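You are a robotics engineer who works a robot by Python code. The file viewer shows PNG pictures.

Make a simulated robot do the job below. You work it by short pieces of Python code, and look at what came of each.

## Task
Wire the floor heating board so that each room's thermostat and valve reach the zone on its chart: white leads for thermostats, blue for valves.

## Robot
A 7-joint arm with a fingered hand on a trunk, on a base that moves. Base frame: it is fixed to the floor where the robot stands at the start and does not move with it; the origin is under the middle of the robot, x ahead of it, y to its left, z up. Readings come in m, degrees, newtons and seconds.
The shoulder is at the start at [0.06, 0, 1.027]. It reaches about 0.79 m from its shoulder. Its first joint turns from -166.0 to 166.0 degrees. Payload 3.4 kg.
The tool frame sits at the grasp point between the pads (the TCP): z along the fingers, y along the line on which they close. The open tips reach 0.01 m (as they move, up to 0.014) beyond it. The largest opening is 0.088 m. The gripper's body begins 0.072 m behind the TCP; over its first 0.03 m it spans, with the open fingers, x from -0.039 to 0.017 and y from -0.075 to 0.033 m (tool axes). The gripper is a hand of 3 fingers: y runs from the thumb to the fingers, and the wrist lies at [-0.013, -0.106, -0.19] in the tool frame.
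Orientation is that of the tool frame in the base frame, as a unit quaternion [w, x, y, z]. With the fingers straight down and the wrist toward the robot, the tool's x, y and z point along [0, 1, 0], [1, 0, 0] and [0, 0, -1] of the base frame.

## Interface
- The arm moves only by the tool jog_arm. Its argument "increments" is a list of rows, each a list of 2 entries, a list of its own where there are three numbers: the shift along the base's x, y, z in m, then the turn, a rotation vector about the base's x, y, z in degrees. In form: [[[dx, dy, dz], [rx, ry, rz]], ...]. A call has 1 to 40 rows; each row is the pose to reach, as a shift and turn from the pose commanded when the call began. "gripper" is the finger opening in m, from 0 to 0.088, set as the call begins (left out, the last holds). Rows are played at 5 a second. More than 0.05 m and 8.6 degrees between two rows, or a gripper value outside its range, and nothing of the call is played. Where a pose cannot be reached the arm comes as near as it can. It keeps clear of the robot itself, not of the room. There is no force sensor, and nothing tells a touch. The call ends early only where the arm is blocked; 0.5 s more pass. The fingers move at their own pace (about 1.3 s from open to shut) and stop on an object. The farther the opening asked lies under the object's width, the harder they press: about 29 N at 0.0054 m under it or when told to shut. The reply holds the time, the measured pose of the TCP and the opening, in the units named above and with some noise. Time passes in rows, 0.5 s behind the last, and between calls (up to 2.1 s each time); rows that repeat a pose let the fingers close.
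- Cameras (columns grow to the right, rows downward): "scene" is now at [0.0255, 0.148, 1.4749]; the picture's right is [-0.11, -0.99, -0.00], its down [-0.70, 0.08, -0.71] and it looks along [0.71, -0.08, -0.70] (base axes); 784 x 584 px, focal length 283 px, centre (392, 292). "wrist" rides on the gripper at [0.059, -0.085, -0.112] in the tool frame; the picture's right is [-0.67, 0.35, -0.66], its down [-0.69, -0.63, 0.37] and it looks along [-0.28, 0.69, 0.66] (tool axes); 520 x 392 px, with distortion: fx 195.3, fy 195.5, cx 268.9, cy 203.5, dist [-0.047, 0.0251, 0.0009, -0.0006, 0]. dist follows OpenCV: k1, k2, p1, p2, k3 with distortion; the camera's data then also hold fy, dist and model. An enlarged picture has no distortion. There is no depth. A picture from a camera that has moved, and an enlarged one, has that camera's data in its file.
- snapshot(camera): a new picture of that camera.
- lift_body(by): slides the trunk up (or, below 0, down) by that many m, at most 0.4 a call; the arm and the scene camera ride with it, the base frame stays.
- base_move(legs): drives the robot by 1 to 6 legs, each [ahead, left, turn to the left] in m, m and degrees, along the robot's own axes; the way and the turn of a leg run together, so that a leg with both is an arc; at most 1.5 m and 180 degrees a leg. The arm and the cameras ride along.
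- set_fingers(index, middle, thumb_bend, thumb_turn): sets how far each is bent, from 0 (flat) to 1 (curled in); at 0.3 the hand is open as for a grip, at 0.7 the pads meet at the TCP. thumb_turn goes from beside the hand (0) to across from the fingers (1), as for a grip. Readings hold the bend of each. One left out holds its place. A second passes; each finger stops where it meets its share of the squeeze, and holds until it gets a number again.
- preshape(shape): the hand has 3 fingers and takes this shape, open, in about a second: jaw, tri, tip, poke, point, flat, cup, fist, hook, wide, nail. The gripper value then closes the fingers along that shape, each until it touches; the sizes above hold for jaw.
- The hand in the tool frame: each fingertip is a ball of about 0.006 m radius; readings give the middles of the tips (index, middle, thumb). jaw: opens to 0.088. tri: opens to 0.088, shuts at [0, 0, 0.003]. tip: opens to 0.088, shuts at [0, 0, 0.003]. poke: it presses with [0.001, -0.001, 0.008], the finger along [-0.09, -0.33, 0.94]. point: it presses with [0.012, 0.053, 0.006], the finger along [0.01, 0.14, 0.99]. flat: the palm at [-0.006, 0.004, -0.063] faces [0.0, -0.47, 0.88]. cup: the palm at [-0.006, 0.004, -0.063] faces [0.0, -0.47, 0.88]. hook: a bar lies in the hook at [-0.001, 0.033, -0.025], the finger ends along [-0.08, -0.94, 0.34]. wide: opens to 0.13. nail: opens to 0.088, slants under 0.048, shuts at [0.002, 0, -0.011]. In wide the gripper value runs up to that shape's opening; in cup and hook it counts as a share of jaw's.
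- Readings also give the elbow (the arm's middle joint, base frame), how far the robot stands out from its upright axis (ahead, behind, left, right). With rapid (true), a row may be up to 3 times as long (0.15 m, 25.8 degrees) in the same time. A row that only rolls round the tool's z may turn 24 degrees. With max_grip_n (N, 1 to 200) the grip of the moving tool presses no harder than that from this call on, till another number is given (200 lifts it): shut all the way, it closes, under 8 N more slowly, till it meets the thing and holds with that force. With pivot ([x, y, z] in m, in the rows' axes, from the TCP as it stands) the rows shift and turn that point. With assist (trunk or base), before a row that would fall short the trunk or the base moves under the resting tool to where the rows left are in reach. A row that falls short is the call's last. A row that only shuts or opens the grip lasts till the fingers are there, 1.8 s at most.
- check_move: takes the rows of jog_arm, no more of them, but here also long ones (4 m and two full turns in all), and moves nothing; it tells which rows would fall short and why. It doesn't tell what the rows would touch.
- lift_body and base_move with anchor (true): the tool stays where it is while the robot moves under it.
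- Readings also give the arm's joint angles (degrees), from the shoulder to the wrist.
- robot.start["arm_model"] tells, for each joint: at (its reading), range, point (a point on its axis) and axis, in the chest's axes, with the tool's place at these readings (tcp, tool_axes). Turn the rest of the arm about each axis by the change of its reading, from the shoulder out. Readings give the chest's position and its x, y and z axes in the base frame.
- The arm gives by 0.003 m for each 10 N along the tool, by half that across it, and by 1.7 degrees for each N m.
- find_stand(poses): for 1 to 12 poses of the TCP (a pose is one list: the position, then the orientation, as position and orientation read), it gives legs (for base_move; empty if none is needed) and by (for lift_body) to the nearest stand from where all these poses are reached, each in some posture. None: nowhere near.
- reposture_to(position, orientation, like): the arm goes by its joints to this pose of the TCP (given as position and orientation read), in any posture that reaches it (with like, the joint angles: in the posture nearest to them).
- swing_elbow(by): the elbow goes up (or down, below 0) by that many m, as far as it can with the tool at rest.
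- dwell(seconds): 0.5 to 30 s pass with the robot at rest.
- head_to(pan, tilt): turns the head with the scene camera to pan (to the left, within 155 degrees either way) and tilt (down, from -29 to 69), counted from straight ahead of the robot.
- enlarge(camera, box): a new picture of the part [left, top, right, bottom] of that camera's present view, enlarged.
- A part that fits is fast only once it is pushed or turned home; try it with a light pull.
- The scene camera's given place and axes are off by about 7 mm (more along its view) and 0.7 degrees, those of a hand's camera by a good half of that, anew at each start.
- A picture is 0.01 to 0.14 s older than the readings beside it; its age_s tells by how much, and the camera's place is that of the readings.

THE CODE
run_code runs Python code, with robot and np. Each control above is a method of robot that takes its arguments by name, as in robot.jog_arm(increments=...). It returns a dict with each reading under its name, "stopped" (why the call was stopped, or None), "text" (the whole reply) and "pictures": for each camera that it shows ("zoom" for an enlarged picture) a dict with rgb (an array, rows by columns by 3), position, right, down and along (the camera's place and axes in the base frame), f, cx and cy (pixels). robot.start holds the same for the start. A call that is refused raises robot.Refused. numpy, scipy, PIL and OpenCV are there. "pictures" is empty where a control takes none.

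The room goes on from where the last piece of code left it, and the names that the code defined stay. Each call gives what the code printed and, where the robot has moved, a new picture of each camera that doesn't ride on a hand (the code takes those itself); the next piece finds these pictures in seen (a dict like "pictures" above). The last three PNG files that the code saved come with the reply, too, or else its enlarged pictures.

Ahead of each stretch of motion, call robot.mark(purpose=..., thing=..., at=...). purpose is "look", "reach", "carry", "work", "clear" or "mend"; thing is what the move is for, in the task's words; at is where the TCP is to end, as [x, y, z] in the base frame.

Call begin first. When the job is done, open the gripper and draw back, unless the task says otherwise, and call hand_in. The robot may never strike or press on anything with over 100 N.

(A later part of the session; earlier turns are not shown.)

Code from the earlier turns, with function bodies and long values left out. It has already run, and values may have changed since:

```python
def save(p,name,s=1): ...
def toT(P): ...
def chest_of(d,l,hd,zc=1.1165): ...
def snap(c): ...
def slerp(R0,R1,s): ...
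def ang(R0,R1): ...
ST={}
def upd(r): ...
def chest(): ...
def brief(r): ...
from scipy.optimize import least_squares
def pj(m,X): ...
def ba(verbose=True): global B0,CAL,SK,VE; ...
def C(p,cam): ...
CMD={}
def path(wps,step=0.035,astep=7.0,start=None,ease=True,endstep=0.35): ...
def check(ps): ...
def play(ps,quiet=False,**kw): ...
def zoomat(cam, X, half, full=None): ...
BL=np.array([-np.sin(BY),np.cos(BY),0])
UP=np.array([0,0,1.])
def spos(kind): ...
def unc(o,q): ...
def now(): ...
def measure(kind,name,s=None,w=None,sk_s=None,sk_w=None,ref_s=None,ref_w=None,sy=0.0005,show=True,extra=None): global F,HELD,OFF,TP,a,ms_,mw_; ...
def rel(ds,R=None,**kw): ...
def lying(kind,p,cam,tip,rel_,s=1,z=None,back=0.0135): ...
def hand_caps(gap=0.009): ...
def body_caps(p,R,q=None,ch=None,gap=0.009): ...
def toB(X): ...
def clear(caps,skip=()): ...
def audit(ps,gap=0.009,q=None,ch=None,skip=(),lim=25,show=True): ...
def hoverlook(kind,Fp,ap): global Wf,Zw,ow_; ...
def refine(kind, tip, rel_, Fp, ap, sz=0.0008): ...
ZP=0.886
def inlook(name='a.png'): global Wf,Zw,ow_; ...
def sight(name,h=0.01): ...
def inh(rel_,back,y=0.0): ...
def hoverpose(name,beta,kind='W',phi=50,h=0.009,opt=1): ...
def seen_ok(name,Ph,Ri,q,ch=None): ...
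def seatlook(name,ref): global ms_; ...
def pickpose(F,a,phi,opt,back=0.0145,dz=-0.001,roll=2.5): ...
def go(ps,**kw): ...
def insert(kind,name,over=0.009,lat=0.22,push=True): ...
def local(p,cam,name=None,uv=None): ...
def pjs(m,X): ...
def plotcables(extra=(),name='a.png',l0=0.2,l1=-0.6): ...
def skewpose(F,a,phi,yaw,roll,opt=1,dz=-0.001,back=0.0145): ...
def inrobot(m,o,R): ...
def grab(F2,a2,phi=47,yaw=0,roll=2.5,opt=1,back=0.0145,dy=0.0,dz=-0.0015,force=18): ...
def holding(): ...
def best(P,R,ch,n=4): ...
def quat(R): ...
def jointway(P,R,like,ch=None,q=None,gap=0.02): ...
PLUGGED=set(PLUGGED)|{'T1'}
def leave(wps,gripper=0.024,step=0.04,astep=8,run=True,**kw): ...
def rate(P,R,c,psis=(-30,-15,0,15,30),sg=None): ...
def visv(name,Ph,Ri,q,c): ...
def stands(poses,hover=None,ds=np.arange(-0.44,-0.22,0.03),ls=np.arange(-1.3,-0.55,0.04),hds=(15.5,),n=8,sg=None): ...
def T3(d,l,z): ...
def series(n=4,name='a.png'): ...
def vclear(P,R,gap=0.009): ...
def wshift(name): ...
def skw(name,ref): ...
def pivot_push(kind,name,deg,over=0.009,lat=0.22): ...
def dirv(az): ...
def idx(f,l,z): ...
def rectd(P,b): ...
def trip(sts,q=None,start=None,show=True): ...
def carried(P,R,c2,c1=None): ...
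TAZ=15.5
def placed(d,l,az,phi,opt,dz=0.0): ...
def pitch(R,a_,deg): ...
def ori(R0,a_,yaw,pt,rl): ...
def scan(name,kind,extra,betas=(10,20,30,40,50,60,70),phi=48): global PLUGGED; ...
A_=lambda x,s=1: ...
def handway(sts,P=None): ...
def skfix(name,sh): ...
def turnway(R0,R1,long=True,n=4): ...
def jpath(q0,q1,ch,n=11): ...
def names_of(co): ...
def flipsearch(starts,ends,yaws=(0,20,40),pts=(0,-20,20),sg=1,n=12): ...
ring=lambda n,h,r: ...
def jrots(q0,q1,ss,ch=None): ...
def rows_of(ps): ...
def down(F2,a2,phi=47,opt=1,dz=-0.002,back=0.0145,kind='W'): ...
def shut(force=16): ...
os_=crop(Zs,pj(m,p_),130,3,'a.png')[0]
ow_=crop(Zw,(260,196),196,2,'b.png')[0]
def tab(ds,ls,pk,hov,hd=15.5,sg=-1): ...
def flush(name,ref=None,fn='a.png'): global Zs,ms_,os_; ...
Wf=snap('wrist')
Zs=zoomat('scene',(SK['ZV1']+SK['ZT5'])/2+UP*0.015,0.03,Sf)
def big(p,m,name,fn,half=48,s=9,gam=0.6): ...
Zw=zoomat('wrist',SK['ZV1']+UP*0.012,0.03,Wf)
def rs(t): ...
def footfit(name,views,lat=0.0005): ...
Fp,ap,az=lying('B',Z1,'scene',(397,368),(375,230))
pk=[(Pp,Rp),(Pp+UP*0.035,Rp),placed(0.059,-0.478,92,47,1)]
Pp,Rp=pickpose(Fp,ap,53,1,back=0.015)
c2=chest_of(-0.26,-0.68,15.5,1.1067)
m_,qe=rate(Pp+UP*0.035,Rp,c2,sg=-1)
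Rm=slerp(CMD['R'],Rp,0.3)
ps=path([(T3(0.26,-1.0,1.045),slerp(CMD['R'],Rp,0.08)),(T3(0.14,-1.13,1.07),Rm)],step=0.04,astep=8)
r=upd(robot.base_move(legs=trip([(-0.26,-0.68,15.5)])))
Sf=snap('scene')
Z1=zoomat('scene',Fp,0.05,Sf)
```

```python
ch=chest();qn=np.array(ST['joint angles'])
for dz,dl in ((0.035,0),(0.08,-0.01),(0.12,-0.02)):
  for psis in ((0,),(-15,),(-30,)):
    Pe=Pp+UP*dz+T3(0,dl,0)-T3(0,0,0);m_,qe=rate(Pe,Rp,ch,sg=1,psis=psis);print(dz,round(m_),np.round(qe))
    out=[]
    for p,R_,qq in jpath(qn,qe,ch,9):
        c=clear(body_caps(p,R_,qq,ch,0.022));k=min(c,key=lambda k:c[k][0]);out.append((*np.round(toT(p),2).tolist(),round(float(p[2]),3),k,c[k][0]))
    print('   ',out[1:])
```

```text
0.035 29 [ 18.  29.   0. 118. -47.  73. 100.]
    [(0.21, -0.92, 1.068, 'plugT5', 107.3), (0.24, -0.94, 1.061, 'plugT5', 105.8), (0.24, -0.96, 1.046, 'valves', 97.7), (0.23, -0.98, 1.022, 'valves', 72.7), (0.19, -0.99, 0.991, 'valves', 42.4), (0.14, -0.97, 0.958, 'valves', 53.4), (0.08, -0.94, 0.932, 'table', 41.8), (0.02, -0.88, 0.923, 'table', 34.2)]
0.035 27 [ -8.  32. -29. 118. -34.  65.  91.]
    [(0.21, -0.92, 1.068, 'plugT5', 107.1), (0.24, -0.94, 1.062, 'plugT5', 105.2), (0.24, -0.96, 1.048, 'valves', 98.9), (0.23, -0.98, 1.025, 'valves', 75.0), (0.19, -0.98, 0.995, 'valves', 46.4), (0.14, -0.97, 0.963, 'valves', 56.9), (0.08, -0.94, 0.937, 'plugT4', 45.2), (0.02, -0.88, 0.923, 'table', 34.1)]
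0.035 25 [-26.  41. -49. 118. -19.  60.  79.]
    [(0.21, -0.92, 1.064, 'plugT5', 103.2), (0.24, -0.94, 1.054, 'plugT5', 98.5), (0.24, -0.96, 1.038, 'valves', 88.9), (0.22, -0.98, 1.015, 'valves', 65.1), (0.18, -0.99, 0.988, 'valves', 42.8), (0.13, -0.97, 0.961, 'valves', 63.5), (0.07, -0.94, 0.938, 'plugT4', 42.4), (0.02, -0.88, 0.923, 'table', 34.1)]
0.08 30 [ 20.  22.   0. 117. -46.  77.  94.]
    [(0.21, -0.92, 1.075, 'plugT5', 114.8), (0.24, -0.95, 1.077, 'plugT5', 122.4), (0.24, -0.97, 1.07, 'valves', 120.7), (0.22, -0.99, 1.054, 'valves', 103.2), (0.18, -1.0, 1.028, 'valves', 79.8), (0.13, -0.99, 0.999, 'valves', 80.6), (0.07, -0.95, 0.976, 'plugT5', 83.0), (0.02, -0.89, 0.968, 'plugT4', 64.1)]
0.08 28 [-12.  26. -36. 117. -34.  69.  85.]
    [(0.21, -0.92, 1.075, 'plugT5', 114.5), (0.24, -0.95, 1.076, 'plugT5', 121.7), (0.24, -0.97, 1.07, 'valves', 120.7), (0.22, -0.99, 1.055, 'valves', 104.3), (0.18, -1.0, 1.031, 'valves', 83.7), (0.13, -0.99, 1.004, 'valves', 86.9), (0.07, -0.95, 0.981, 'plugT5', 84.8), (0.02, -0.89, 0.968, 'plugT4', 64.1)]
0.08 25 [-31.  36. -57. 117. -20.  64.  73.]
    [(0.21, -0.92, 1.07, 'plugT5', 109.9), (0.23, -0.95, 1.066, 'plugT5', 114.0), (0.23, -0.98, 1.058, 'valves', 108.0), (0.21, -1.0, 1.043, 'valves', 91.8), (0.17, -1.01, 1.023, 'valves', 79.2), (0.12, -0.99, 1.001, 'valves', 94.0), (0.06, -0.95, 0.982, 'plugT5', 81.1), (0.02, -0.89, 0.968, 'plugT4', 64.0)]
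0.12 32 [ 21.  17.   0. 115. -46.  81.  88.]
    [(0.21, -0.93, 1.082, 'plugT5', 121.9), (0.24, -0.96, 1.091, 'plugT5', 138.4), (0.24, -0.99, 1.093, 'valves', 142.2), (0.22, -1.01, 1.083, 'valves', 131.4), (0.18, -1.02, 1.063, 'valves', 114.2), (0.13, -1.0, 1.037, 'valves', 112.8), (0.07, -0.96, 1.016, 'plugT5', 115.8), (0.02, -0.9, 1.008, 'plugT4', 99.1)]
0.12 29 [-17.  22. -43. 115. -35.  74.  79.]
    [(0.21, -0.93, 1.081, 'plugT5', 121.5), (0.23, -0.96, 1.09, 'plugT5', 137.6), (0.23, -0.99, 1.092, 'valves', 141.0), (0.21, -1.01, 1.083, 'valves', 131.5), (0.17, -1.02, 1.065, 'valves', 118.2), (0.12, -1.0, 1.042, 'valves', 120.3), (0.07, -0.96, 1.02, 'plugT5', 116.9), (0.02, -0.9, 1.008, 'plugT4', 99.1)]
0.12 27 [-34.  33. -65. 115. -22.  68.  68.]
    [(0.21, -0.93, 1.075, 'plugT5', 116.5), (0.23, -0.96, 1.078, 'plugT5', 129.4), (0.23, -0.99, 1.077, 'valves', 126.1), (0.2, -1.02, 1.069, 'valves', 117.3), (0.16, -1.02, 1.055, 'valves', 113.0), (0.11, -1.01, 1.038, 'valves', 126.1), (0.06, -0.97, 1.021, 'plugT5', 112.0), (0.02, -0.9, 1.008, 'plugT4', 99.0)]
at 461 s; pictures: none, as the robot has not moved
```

```python
Pe=Pp+UP*0.06;m_,qe=rate(Pe,Rp,ch,sg=1,psis=(-8,))
r=upd(robot.reposture_to(position=[float(x) for x in Pe],orientation=[float(x) for x in quat(Rp)],like=[float(x) for x in qe]));brief(r);now();print((CMD['p']-Pe)*1000,ang(CMD['R'],Rp))
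hoverlook('B',Fp,ap);save(zoomat('scene',T3(0.12,-0.84,0.95),0.16),'b.png')
```

```text
t 463.7 stop None pos [0.4741, -0.3131, 0.9467] gap 0.0235 q [-0.1, 26.1, -19.7, 118.3, -39.0, 70.7, 92.8] chest [0.153, -0.1902, 1.106] hd 15.6
[-0.2621  0.4782  0.69  ] 0.3079969881801735
at 464 s; pictures: scene, a.png, b.png
```

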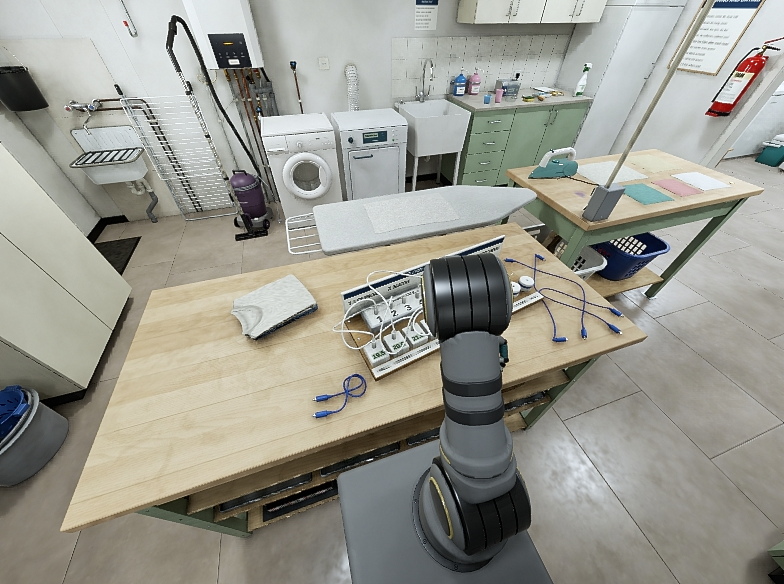

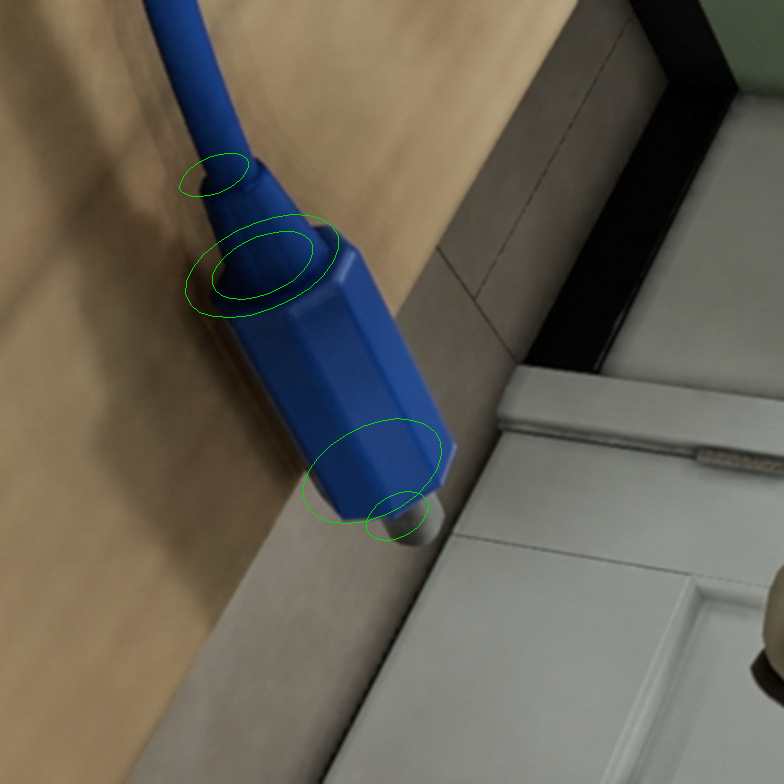

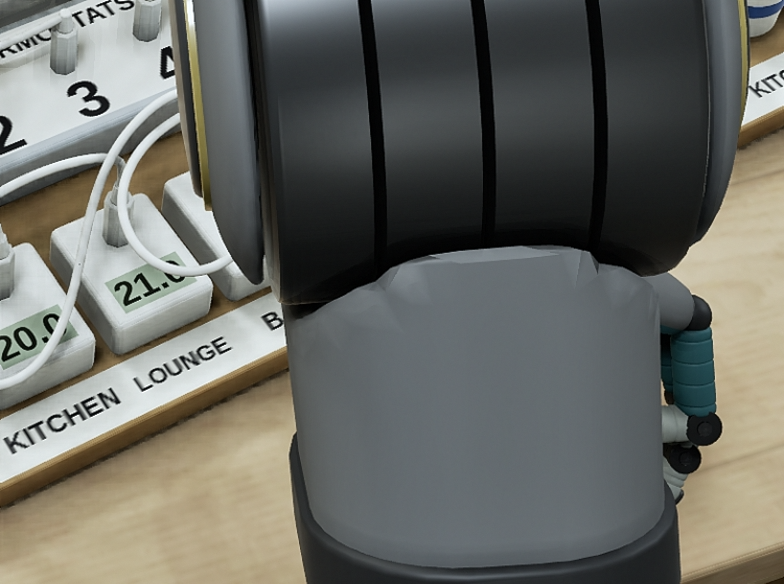

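```python
F2,a2=refine('B',(413,517),(233,176),Fp,ap)
Pp,Rp=pickpose(F2,a2,53,1,0.0155,-0.002);now();play(path([(Pp+UP*0.02,Rp),(Pp,Rp)],step=0.018,endstep=0.22));hoverlook('B',F2,a2);save(Wf,'b.png',1.5)
```

```text
shift mm [-0.7083 -0.8263  0.8873] daz -0.2 res [-0.4 -0.2  0.1  0.2 -0.6 -0.7  1.1 -0.1]
t 465.4 rows 6 stop None pos [ 0.4749 -0.3127  0.8884] err mm [1.5 0.3 0.9] deg 0.2 gap 0.0225 q [1.2, 36.9, -18.7, 116.2, -37.7, 63.3, 96.7]
at 465 s; pictures: scene, a.png, b.png
```

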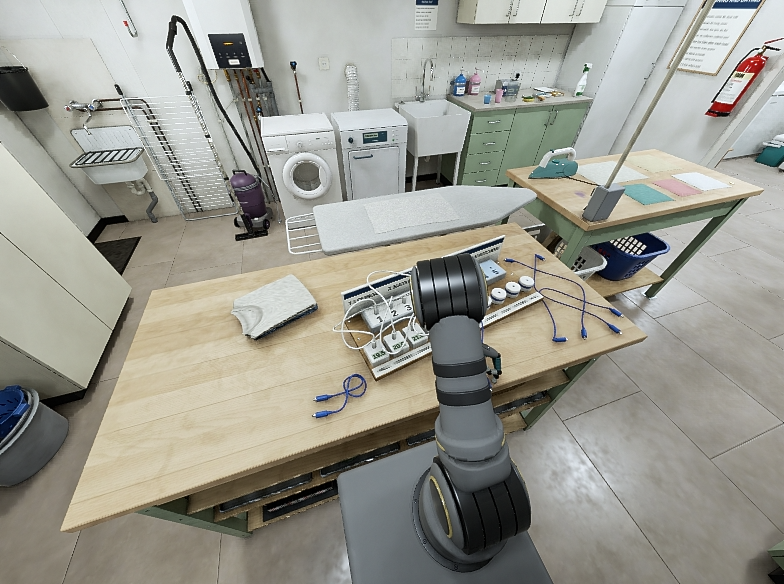

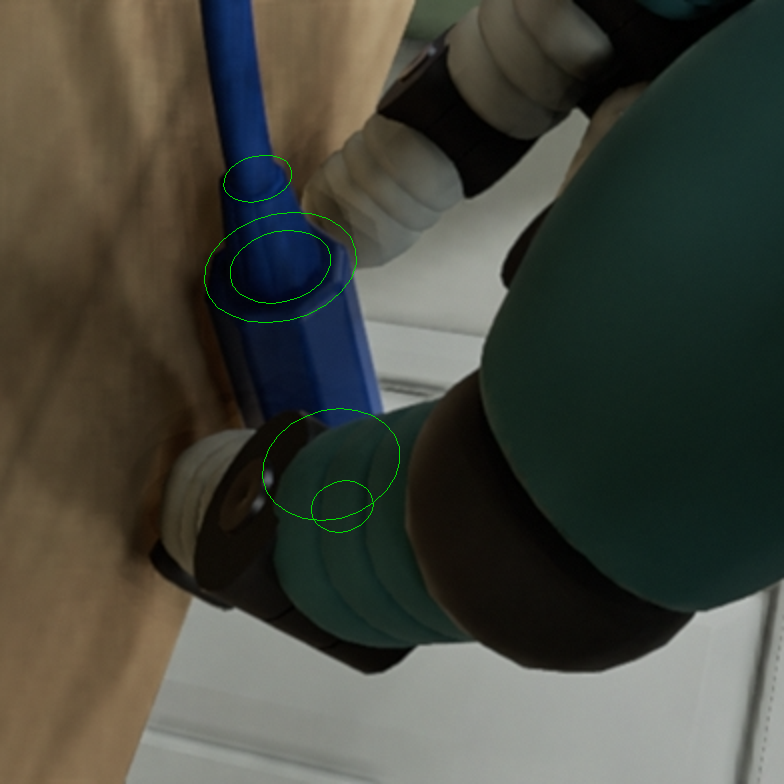

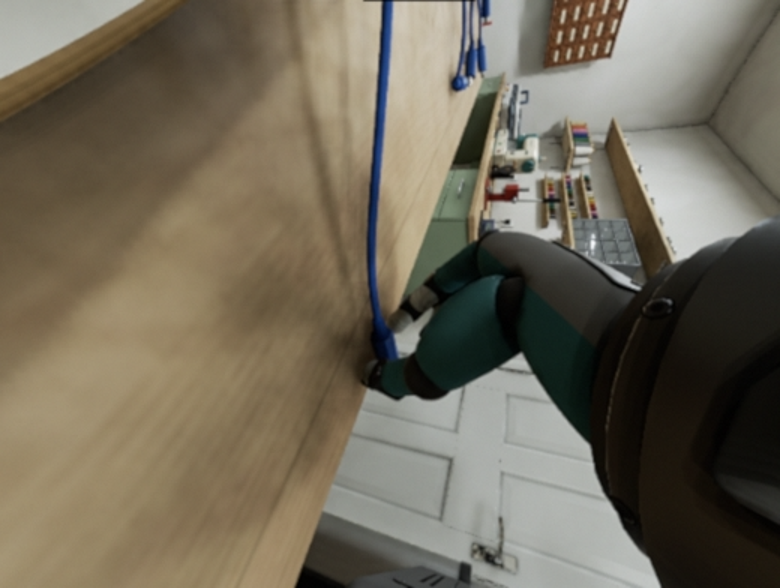

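```python
shut(14)
r=rel([UP*0.005,UP*0.014+dirv(TAZ)*0.002,UP*0.022+dirv(TAZ)*0.004]);print(holding());inlook('b.png')
```

```text
t 466.7 rows 3 stop None pos [ 0.475  -0.3139  0.8885] err mm [ 1.6 -0.9  1. ] deg 0.1 gap 0.0002 q [1.1, 36.9, -18.8, 116.3, -37.9, 63.3, 96.9]
tips apart 0.0215 [-0.0001  0.0095  0.0048] [-0.0017 -0.012   0.003 ]
t 468.0 rows 3 stop None pos [ 0.4766 -0.3121  0.9092] err mm [-0.6 -0.1 -0.3] deg 0.1 gap 0.0028 q [0.5, 33.3, -19.2, 116.7, -37.7, 65.8, 95.0]
tips apart 0.0198 [0.0005 0.0086 0.0033] [-0.001  -0.0112  0.0029]
True
at 468 s; pictures: scene, a.png, b.png
```

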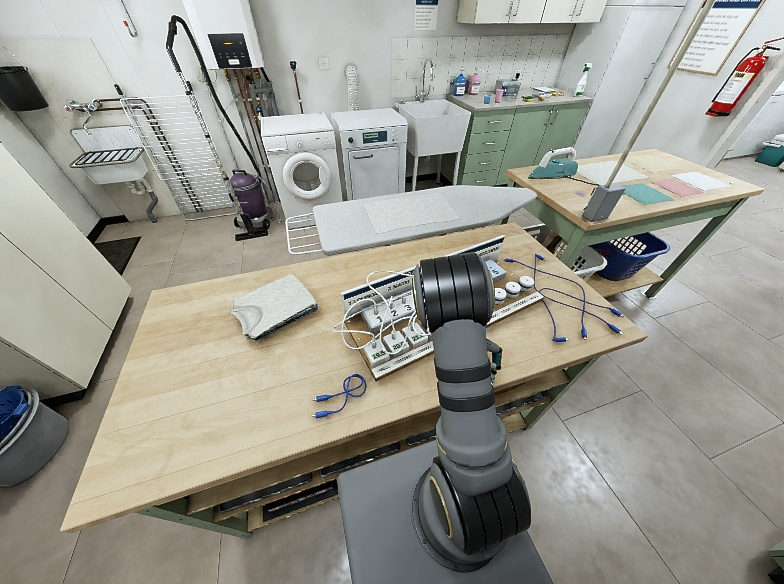

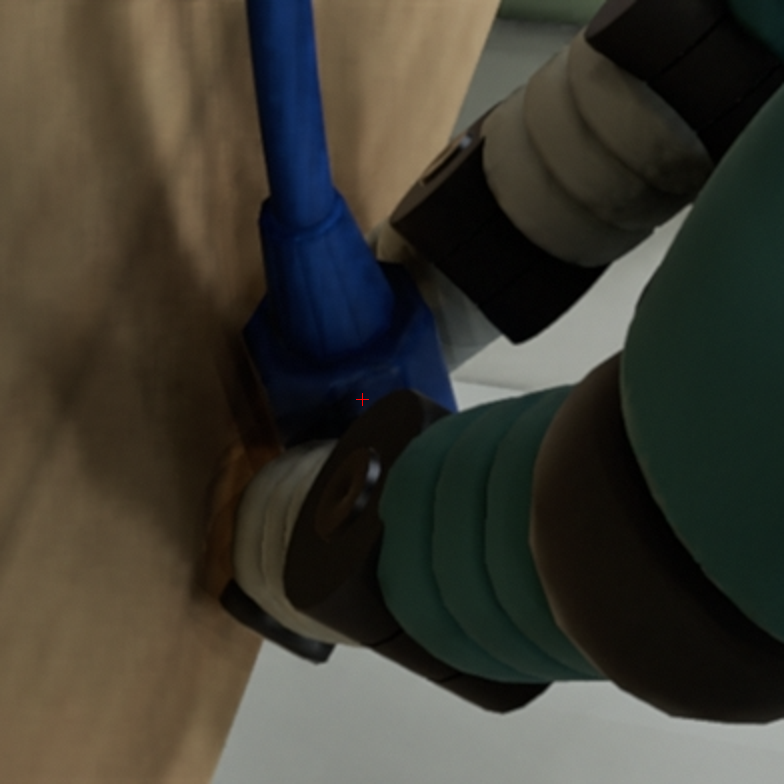

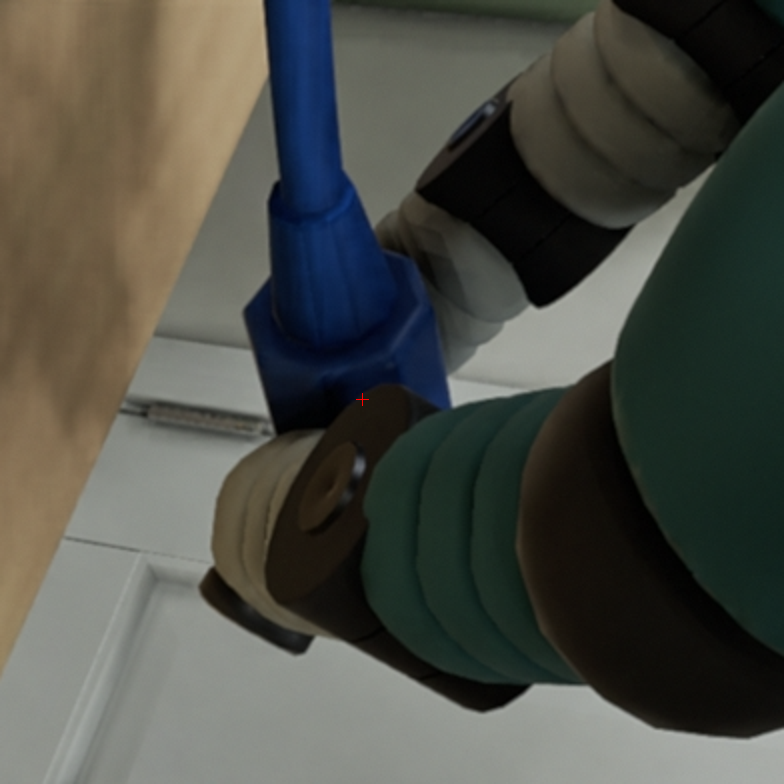

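```python
inh((310,193),(335,310),y=-0.001)
qn=np.array(ST['joint angles']);R0=CMD['R'].copy();Ph,Ri=hoverpose('V2',48,'B',53,h=0.011);m_,qe=rate(Ph,Ri,ch,sg=1);print(m_,np.round(qe),ang(R0,Ri));seen_ok('V2',Ph,Ri,qe)
wps=[(T3(0.035,-0.885,0.975),slerp(R0,Ri,0.12)),(T3(0.09,-0.83,1.085),slerp(R0,Ri,0.45)),(T3(0.17,-0.765,1.12),slerp(R0,Ri,0.8)),(T3(0.2,-0.87,1.07),Ri),(Ph+UP*0.045+BL*0.012,Ri),(Ph,Ri)]
ps=path(wps,step=0.03,astep=7,endstep=0.25);Q=audit(ps,skip=('V2',));print(np.round(Q[::4]));print(check(ps))
```

```text
len 0.0104 phi 50.6 off 0.0000 behind back 0.0098
60.41785135109798 [ 71.  49.  20.  84.  64.  50. -54.] 109.71339103258353
vis [(np.float64(13.9), 'tip'), (np.float64(6.8), 'tip'), (np.float64(16.3), 'finger')]
rows 25 end q [ -82.  -71. -115.   84.    3.   35.  -20.] err 0.0000 margin 13 max dq 19 min|q6| 20 {}
[[  -0.   29.  -20.  118.  -38.   65.   93.]
 [  -1.   -2.  -22.  125.  -37.   62.   77.]
 [  -4.  -19.  -22.  126.  -25.   53.   63.]
 [ -17.  -25.  -34.  130.   -8.   32.   46.]
 [ -58.  -45.  -88.  123.    3.   21.    3.]
 [ -74.  -62. -106.   97.    1.   32.  -11.]
 [ -82.  -71. -115.   84.    3.   35.  -20.]]
every row is in reach
fingertips at the last pose, as now bent (base frame): [[0.719, -0.36, 0.971], [0.696, -0.402, 0.998], [0.7, -0.356, 0.971]]
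at 468 s; pictures: scene
```

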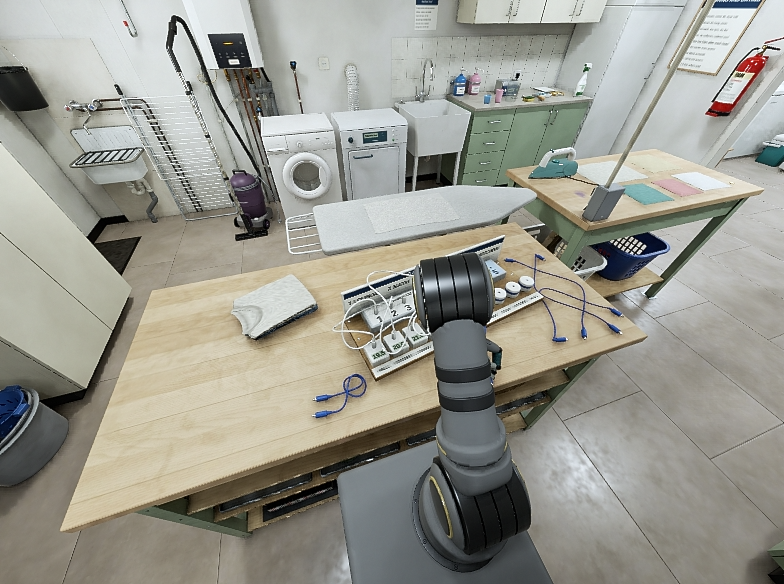

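```python
for s2,s3,s4 in ((0.25,0.45,0.8),(0.2,0.35,0.7)):
    wps=[(T3(0.04,-0.885,0.975),slerp(R0,Ri,0.06)),(T3(0.11,-0.83,1.075),slerp(R0,Ri,s2)),(T3(0.19,-0.775,1.11),slerp(R0,Ri,s3)),(T3(0.215,-0.88,1.07),slerp(R0,Ri,s4)),(Ph+UP*0.045+BL*0.012,Ri),(Ph,Ri)]
    ps=path(wps,step=0.03,astep=7,endstep=0.25);Q=audit(ps,skip=('V2',),lim=50);print(np.round(Q[::4]))
```

```text
rows 24 end q [ 44.  49. -17.  84.  88.  67. -59.] err 0.0000 margin 30 max dq 26 min|q6| 33 {'therm': (43.8, 'cam', 0), 'valves': (30.2, 'tip', 23), 'table': (36.4, 'tip', 0), 'plugT4': (32.6, 'cam', 0)}
[[ -0.  30. -20. 117. -38.  67.  93.]
 [ -4.  10. -21. 115. -36.  72.  81.]
 [ -8.   2. -18. 107. -29.  72.  76.]
 [ -6.  -1. -19. 108. -16.  51.  63.]
 [ 10.   8. -31. 113.  53.  36. -18.]
 [ 38.  40. -23.  90.  87.  67. -54.]]
rows 24 end q [ 51.  47.  -9.  84.  83.  63. -59.] err 0.0000 margin 30 max dq 24 min|q6| 34 {'therm': (44.5, 'cam', 0), 'valves': (30.2, 'tip', 23), 'table': (36.9, 'tip', 0), 'plugT4': (32.9, 'cam', 0)}
[[ -0.  30. -20. 117. -38.  67.  93.]
 [ -4.  12. -21. 113. -36.  75.  81.]
 [ -9.   8. -18. 101. -29.  79.  77.]
 [ -6.   5. -18. 102. -19.  58.  66.]
 [ 16.   9. -23. 109.  39.  34.  -4.]
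 [ 46.  38. -13.  90.  81.  62. -53.]]
at 468 s; pictures: none, as the robot has not moved
```

```python
ps=path(wps,step=0.027,astep=5,endstep=0.25);Q=audit(ps,skip=('V2',))
robot.mark(purpose='carry',thing='free plug of the LOUNGE valve lead to the LOUNGE valve',at=[float(x) for x in Ph])
go(ps);print(holding());sight('V2')
```

```text
rows 30 end q [ 51.  47.  -8.  84.  83.  63. -59.] err 0.0000 margin 30 max dq 17 min|q6| 34 {}
t 474.5 rows 30 stop None pos [ 0.7106 -0.3618  0.975 ] err mm [ 1.3 -1.8  0.7] deg 0.4 gap 0.0032 q [51.4, 47.6, -7.7, 84.0, 82.3, 62.3, -58.5]
tips apart 0.0200 [0.0021 0.0101 0.0041] [ 0.0002 -0.0099  0.0027]
True
at 475 s; pictures: scene, a.png, b.png, c.png
```

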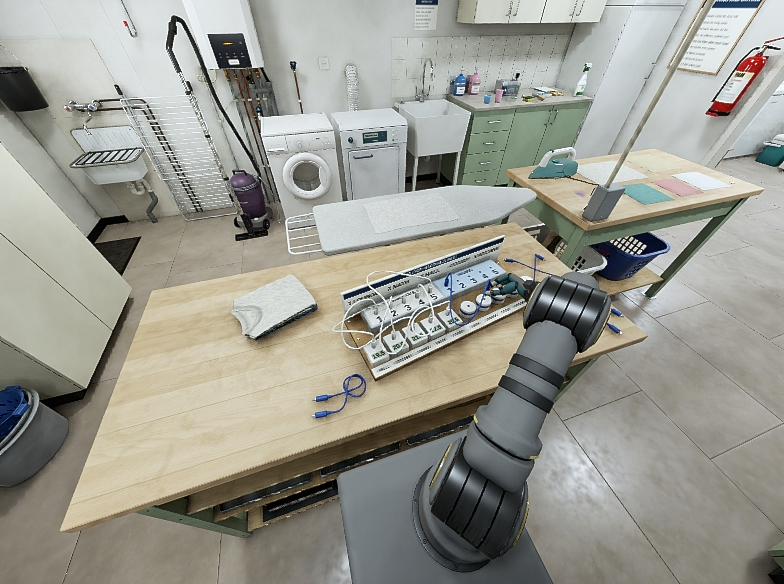

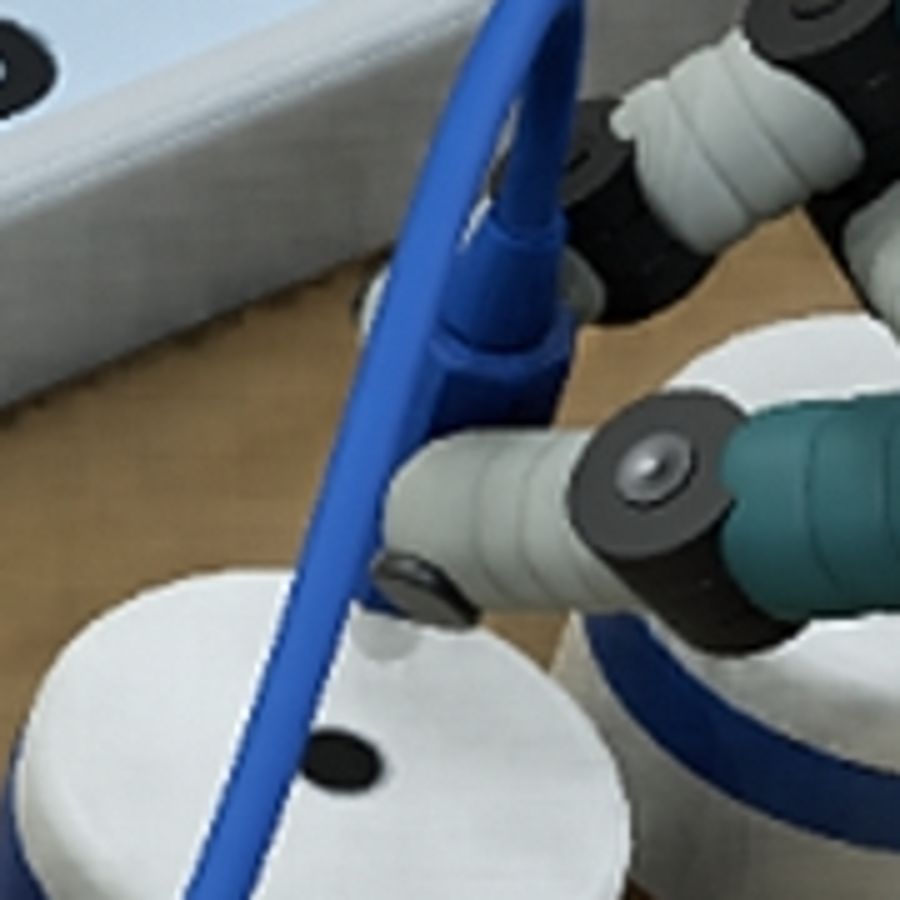

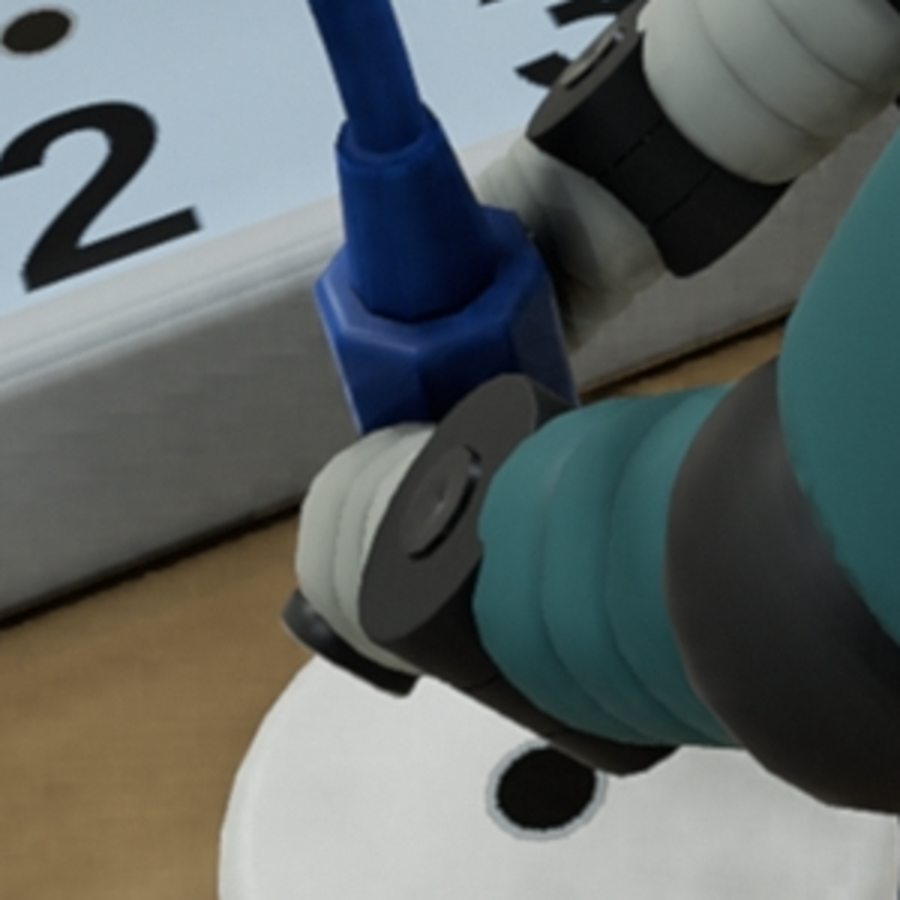

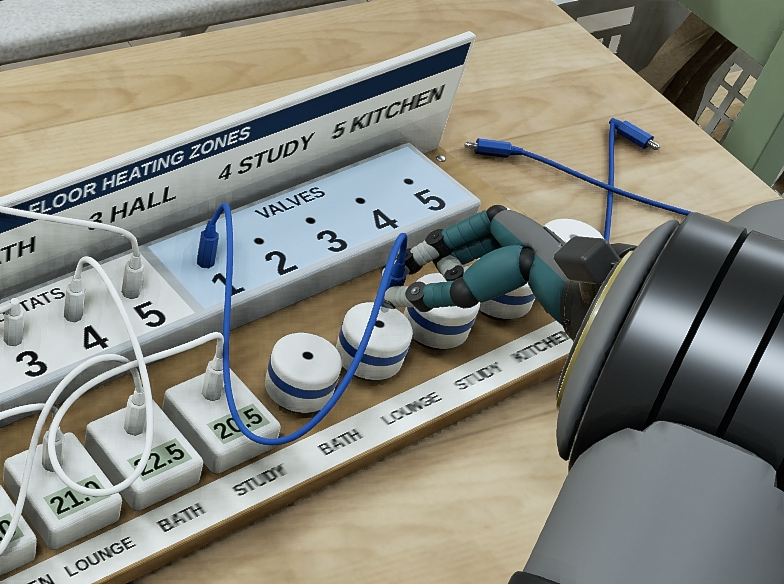

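```python
measure('B','V2',s=dict(tip=(386,631),rel=(531,221),back=(497,318)),w=dict(rel=(389,135),back=(423,268)),sk_w=(546,790),sk_s=(341,762),sy=0.0012)
```

```text
scene socket shift mm [-0.4059 -0.1374]
wrist socket shift mm [-0.0407 -0.4686]
res [-0.  -0.2  0.2 -1.  -0.1 -0.2 -0.3 -0.1  0.3  1.1 -0.   0.1 -0. ] sd mm [0.34 0.2  0.29]
axis in tool [-0.7963 -0.0017  0.6049] phi 52.8 pinch behind face 0.0168 outward 0.0006
pin end - socket mm [ 1.1371 -0.5608  9.9203] axis [ 0.0041  0.0047 -1.    ]
at 475 s; pictures: c.png
```

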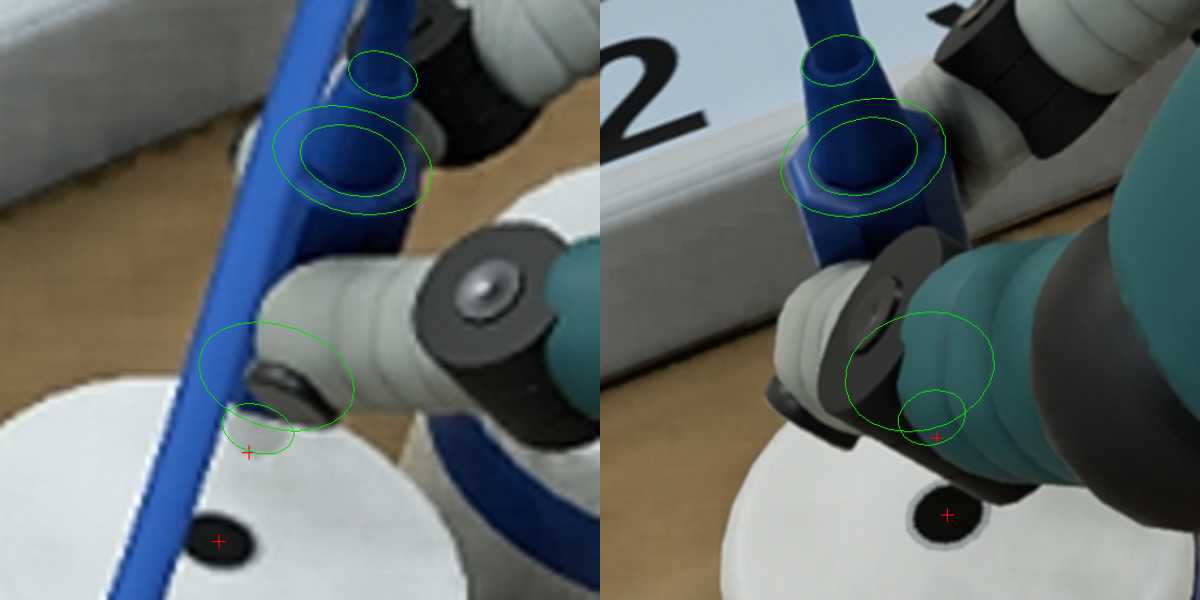

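```python
robot.mark(purpose='work',thing='blue plug into the LOUNGE valve socket',at=[float(x) for x in CMD['p']-UP*0.02])
ok=insert('B','V2',lat=0.12)
seatlook('V2','V1')
```

```text
t 476.2 rows 5 stop None pos [ 0.7083 -0.3618  0.9608] err mm [ 0.1 -2.4  1.5] deg 0.2 gap 0.0034 q [51.7, 49.3, -7.2, 84.0, 83.2, 61.8, -60.4]
entered: moved [ -2.3   0.  -14.2] asked [ -1.1371   0.5608 -14.9203]
t 477.6 rows 6 stop None pos [ 0.7091 -0.3613  0.9525] err mm [ 0.6 -2.9  6.7] deg 0.5 gap 0.0019 q [52.1, 50.8, -6.7, 83.5, 84.1, 61.7, -61.9]
pushed: moved [ 0.8  0.5 -8.3] asked [  0.2948   1.039  -13.5   ] [[0.0008, 0.0085, 0.0037], [-0.0076, -0.0018, -0.0496], [0.0023, -0.0092, 0.0027]]
scene socket shift mm [-0.6016 -0.2094]
at 478 s; pictures: scene, b.png, a.png
```

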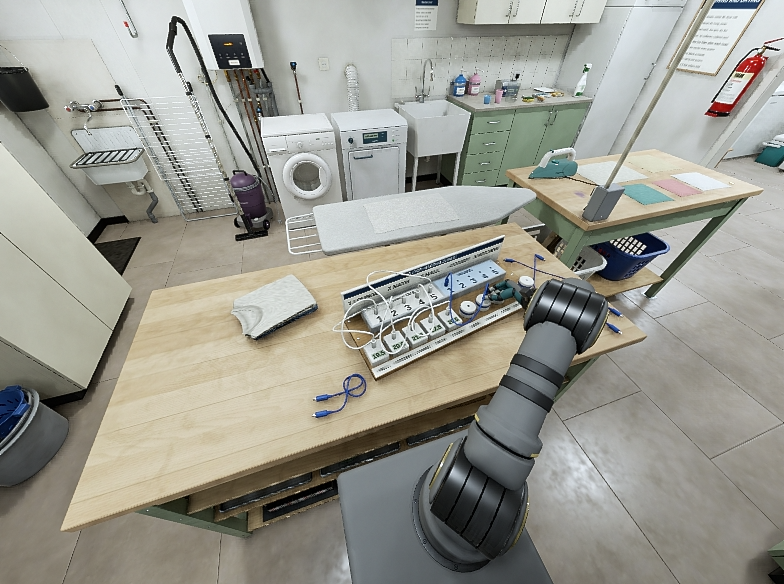

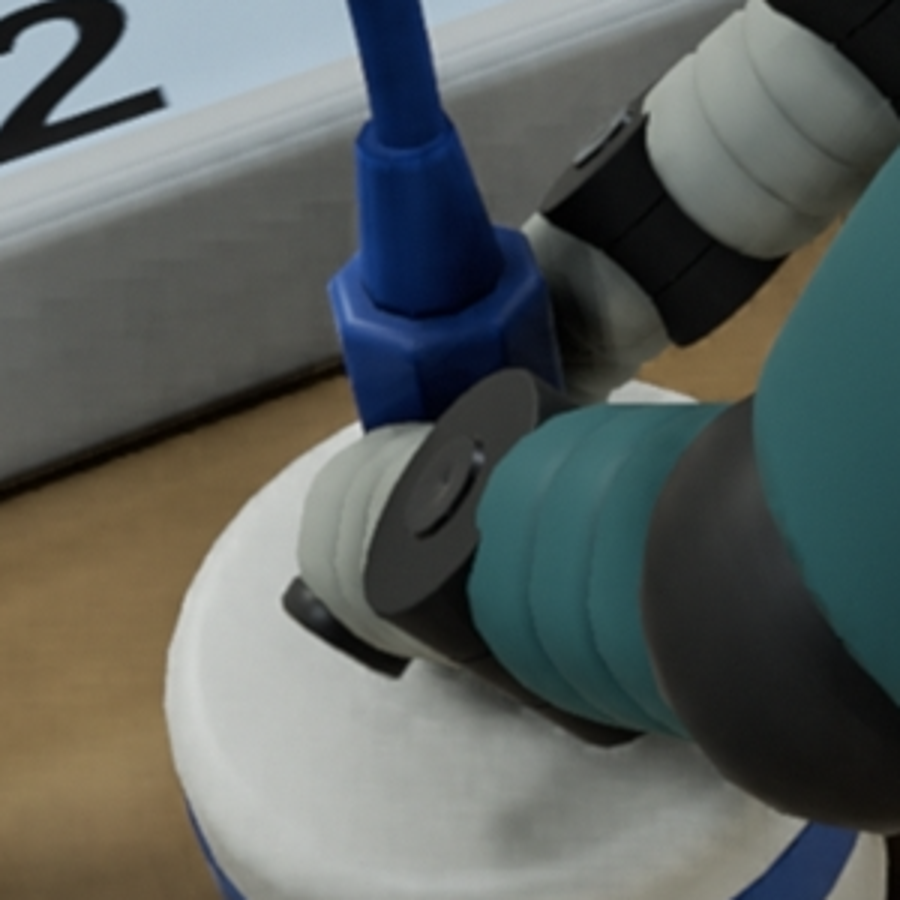

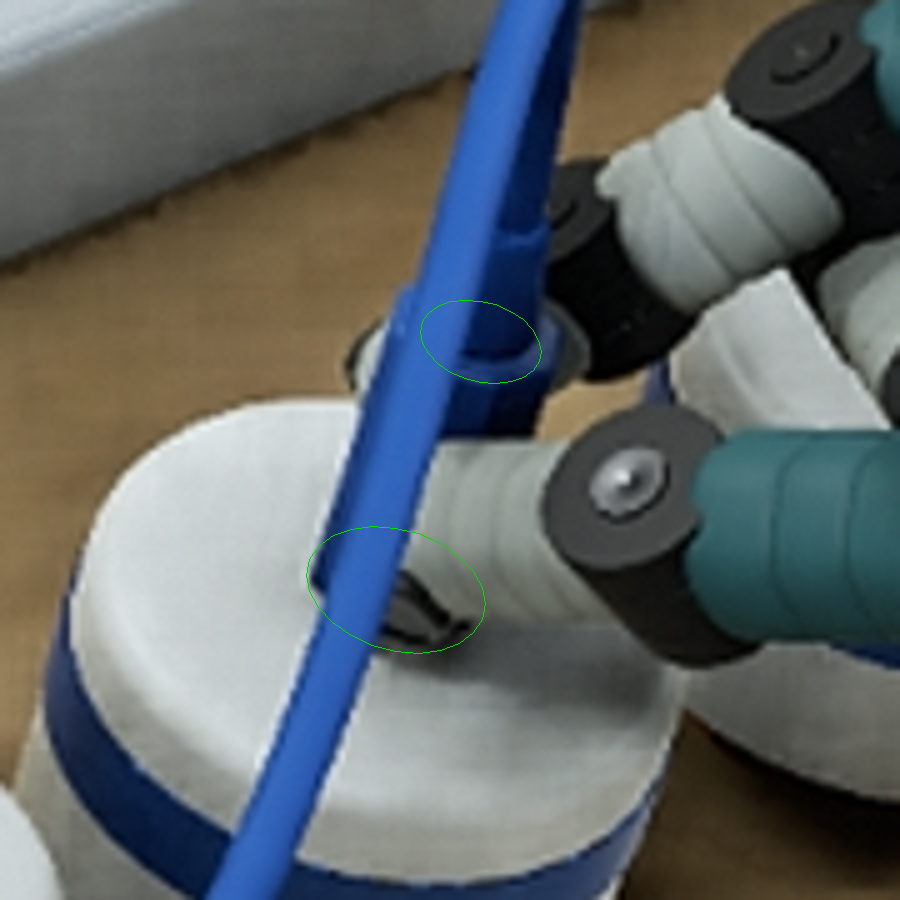

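```python
def seatfit(name,s,w,ref_s,ref_w,wfix=None):
    mS=local(Zs,'scene',ref_s)
    mW=C(Zw,'wrist');q=unc(ow_,skw(name,ref_w));u=pj(mW,SK[name]);dep=(SK[name]-mW['position'])@mW['along'];sh=(q-u)*dep/mW['f'];print('wrist shift',sh*1000)
    mW['position']=mW['position']-mW['right']*sh[0]-mW['down']*sh[1];S=spos('B')
    def res(x):
        a_=np.array([-x[1],-x[2],-1.]);a_/=np.linalg.norm(a_);F_=SK[name]+UP*x[0]+np.array([x[3],x[4],0]);out=[x[3:5]/0.0003]
        for m,o,d in((mS,os_,s),(mW,ow_,w)):
            for k,q in d.items():
                X=F_+S[k]*a_;out.append((pj(m,X)-unc(o,q))*((X-m['position'])@m['along'])/m['f']/0.0003)
        return np.concatenate(out)
    f=least_squares(res,np.zeros(5),x_scale=[1e-3,.03,.03,1e-3,1e-3]);sd=np.sqrt(np.diag(np.linalg.inv(f.jac.T@f.jac)))
    print('face height mm %.2f +- %.2f'%(f.x[0]*1000,sd[0]*1000),'top leans deg',np.round(np.degrees(f.x[1:3]),1),'res',np.round(f.fun,1))
seatfit('V2',dict(rel=(519,213),back=(478,323)),dict(rel=(405,132),back=(433,266)),'V1','ZV2');print(spos('B'),CMD['R'][:,2])
```

```text
scene socket shift mm [-0.6016 -0.2094]
wrist shift [-0.136  -1.2182]
face height mm 0.14 +- 0.33 top leans deg [ 4.9 -1.8] res [ 0.1  0.2 -0.8  1.1  0.9 -0.1  0.2 -1.2 -0.1  0.4]
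{'tip': 0.0065, 'face': 0.0, 'back': -0.026, 'rel': -0.036} [ 0.218   0.7683 -0.6018]
at 478 s; pictures: 1036_zoom.png
```

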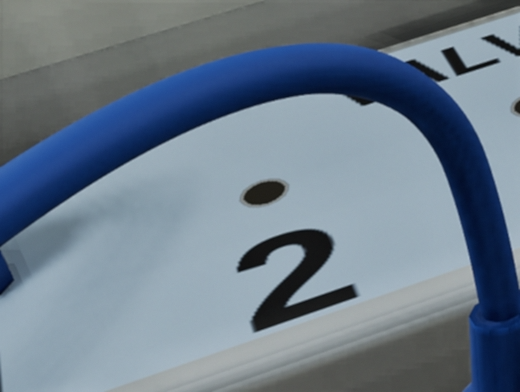

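```python
zh=CMD['R'][:,2]*[1,1,0];zh/=np.linalg.norm(zh);pb=np.array(ST['position'])
r=rel([UP*0.005-zh*0.0006,UP*0.009-zh*0.0011,UP*0.0105-zh*0.0012,UP*0.0105-zh*0.0012]);print((np.array(r['position'])-pb)*1000,r['fingertips'])
seatlook('V2','V1')
```

```text
t 479.0 rows 4 stop None pos [ 0.7077 -0.3592  0.9558] err mm [-0.4  0.3 -0.5] deg 0.2 gap 0.0019 q [51.9, 49.8, -7.0, 84.1, 83.3, 61.6, -60.9]
[-1.4  2.1  3.3] [[0.0008, 0.0085, 0.0037], [-0.0069, -0.0024, -0.0504], [-0.0024, -0.0098, 0.0027]]
scene socket shift mm [-0.5917 -0.2318]
at 479 s; pictures: scene, b.png, a.png
```

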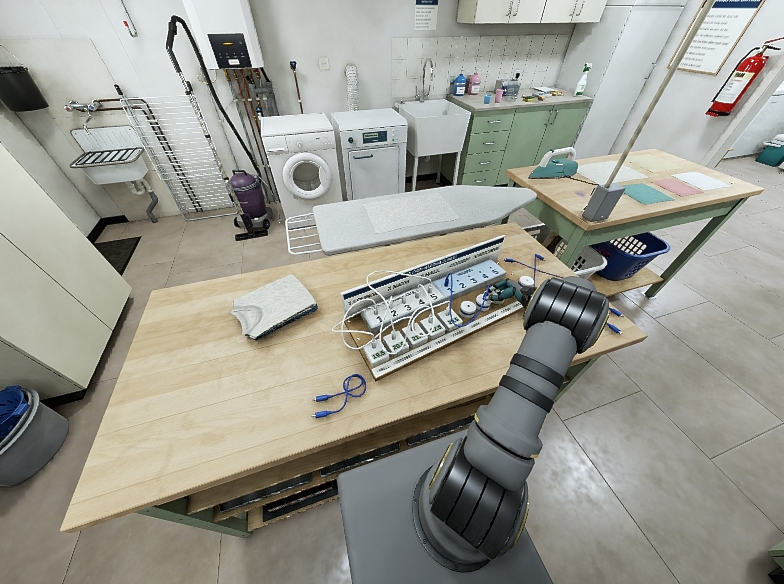

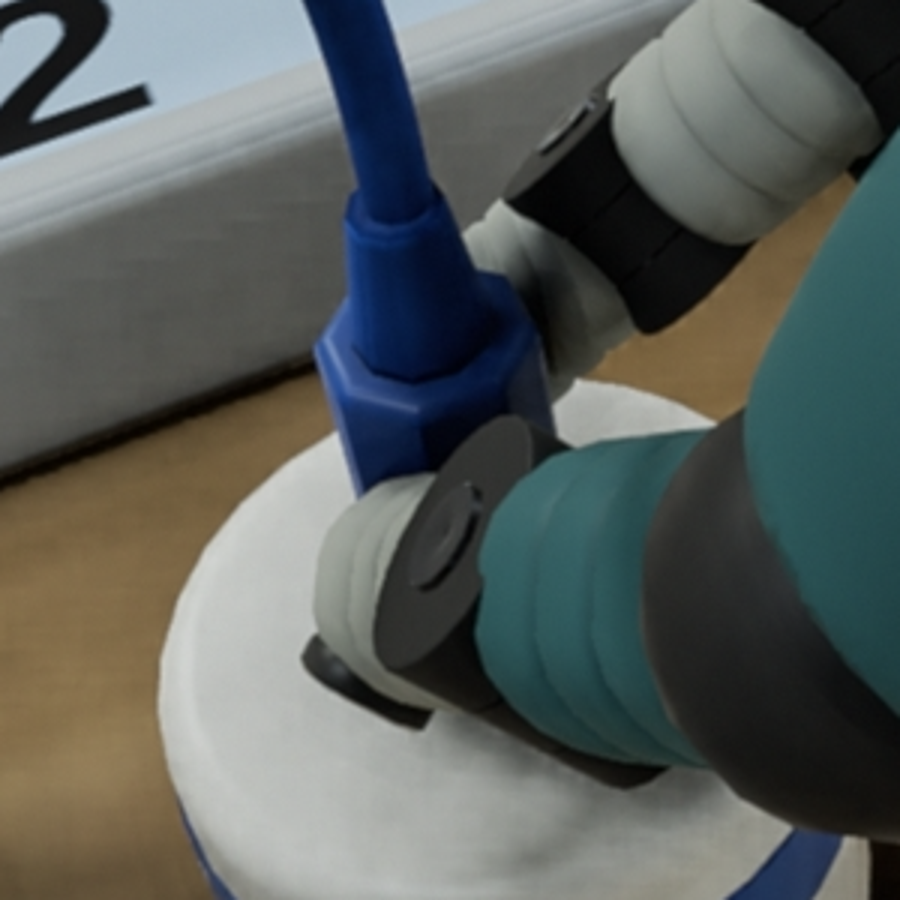

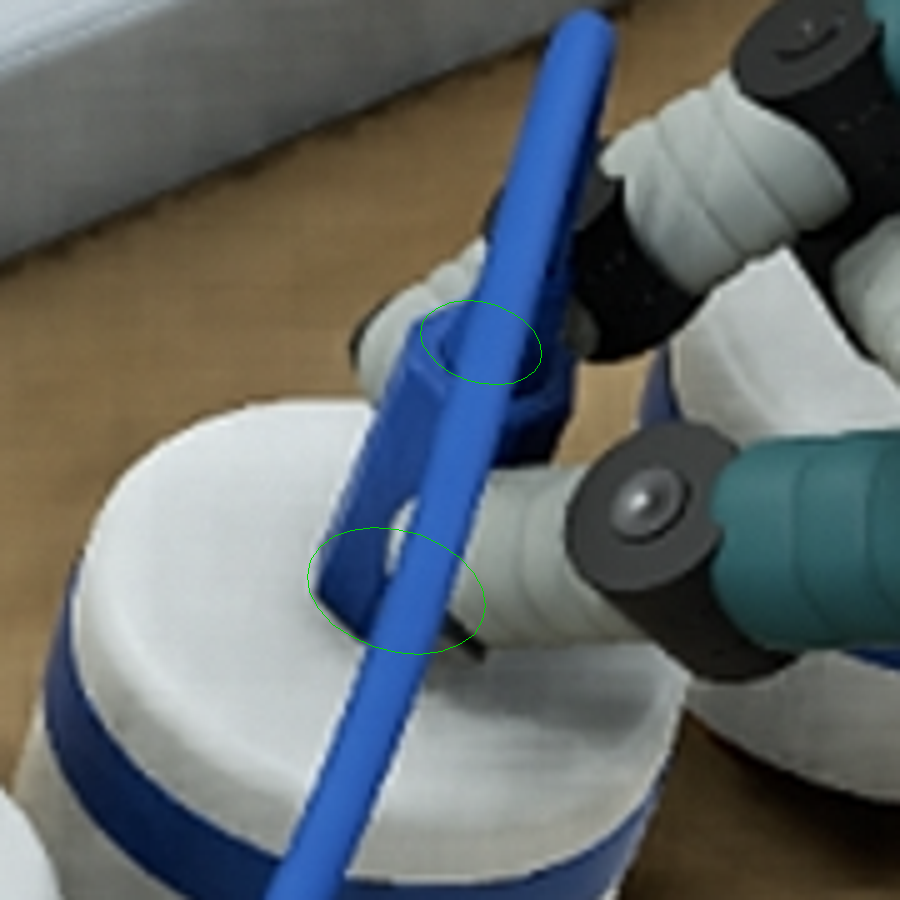

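```python
PLUGGED.add('V2');old=set(PLUGGED)
Sf=snap('scene');Z1=zoomat('scene',T3(0.09,-0.51,ZP),0.075,Sf);save(Z1,'a.png')
```

```text
at 479 s; pictures: a.png
```

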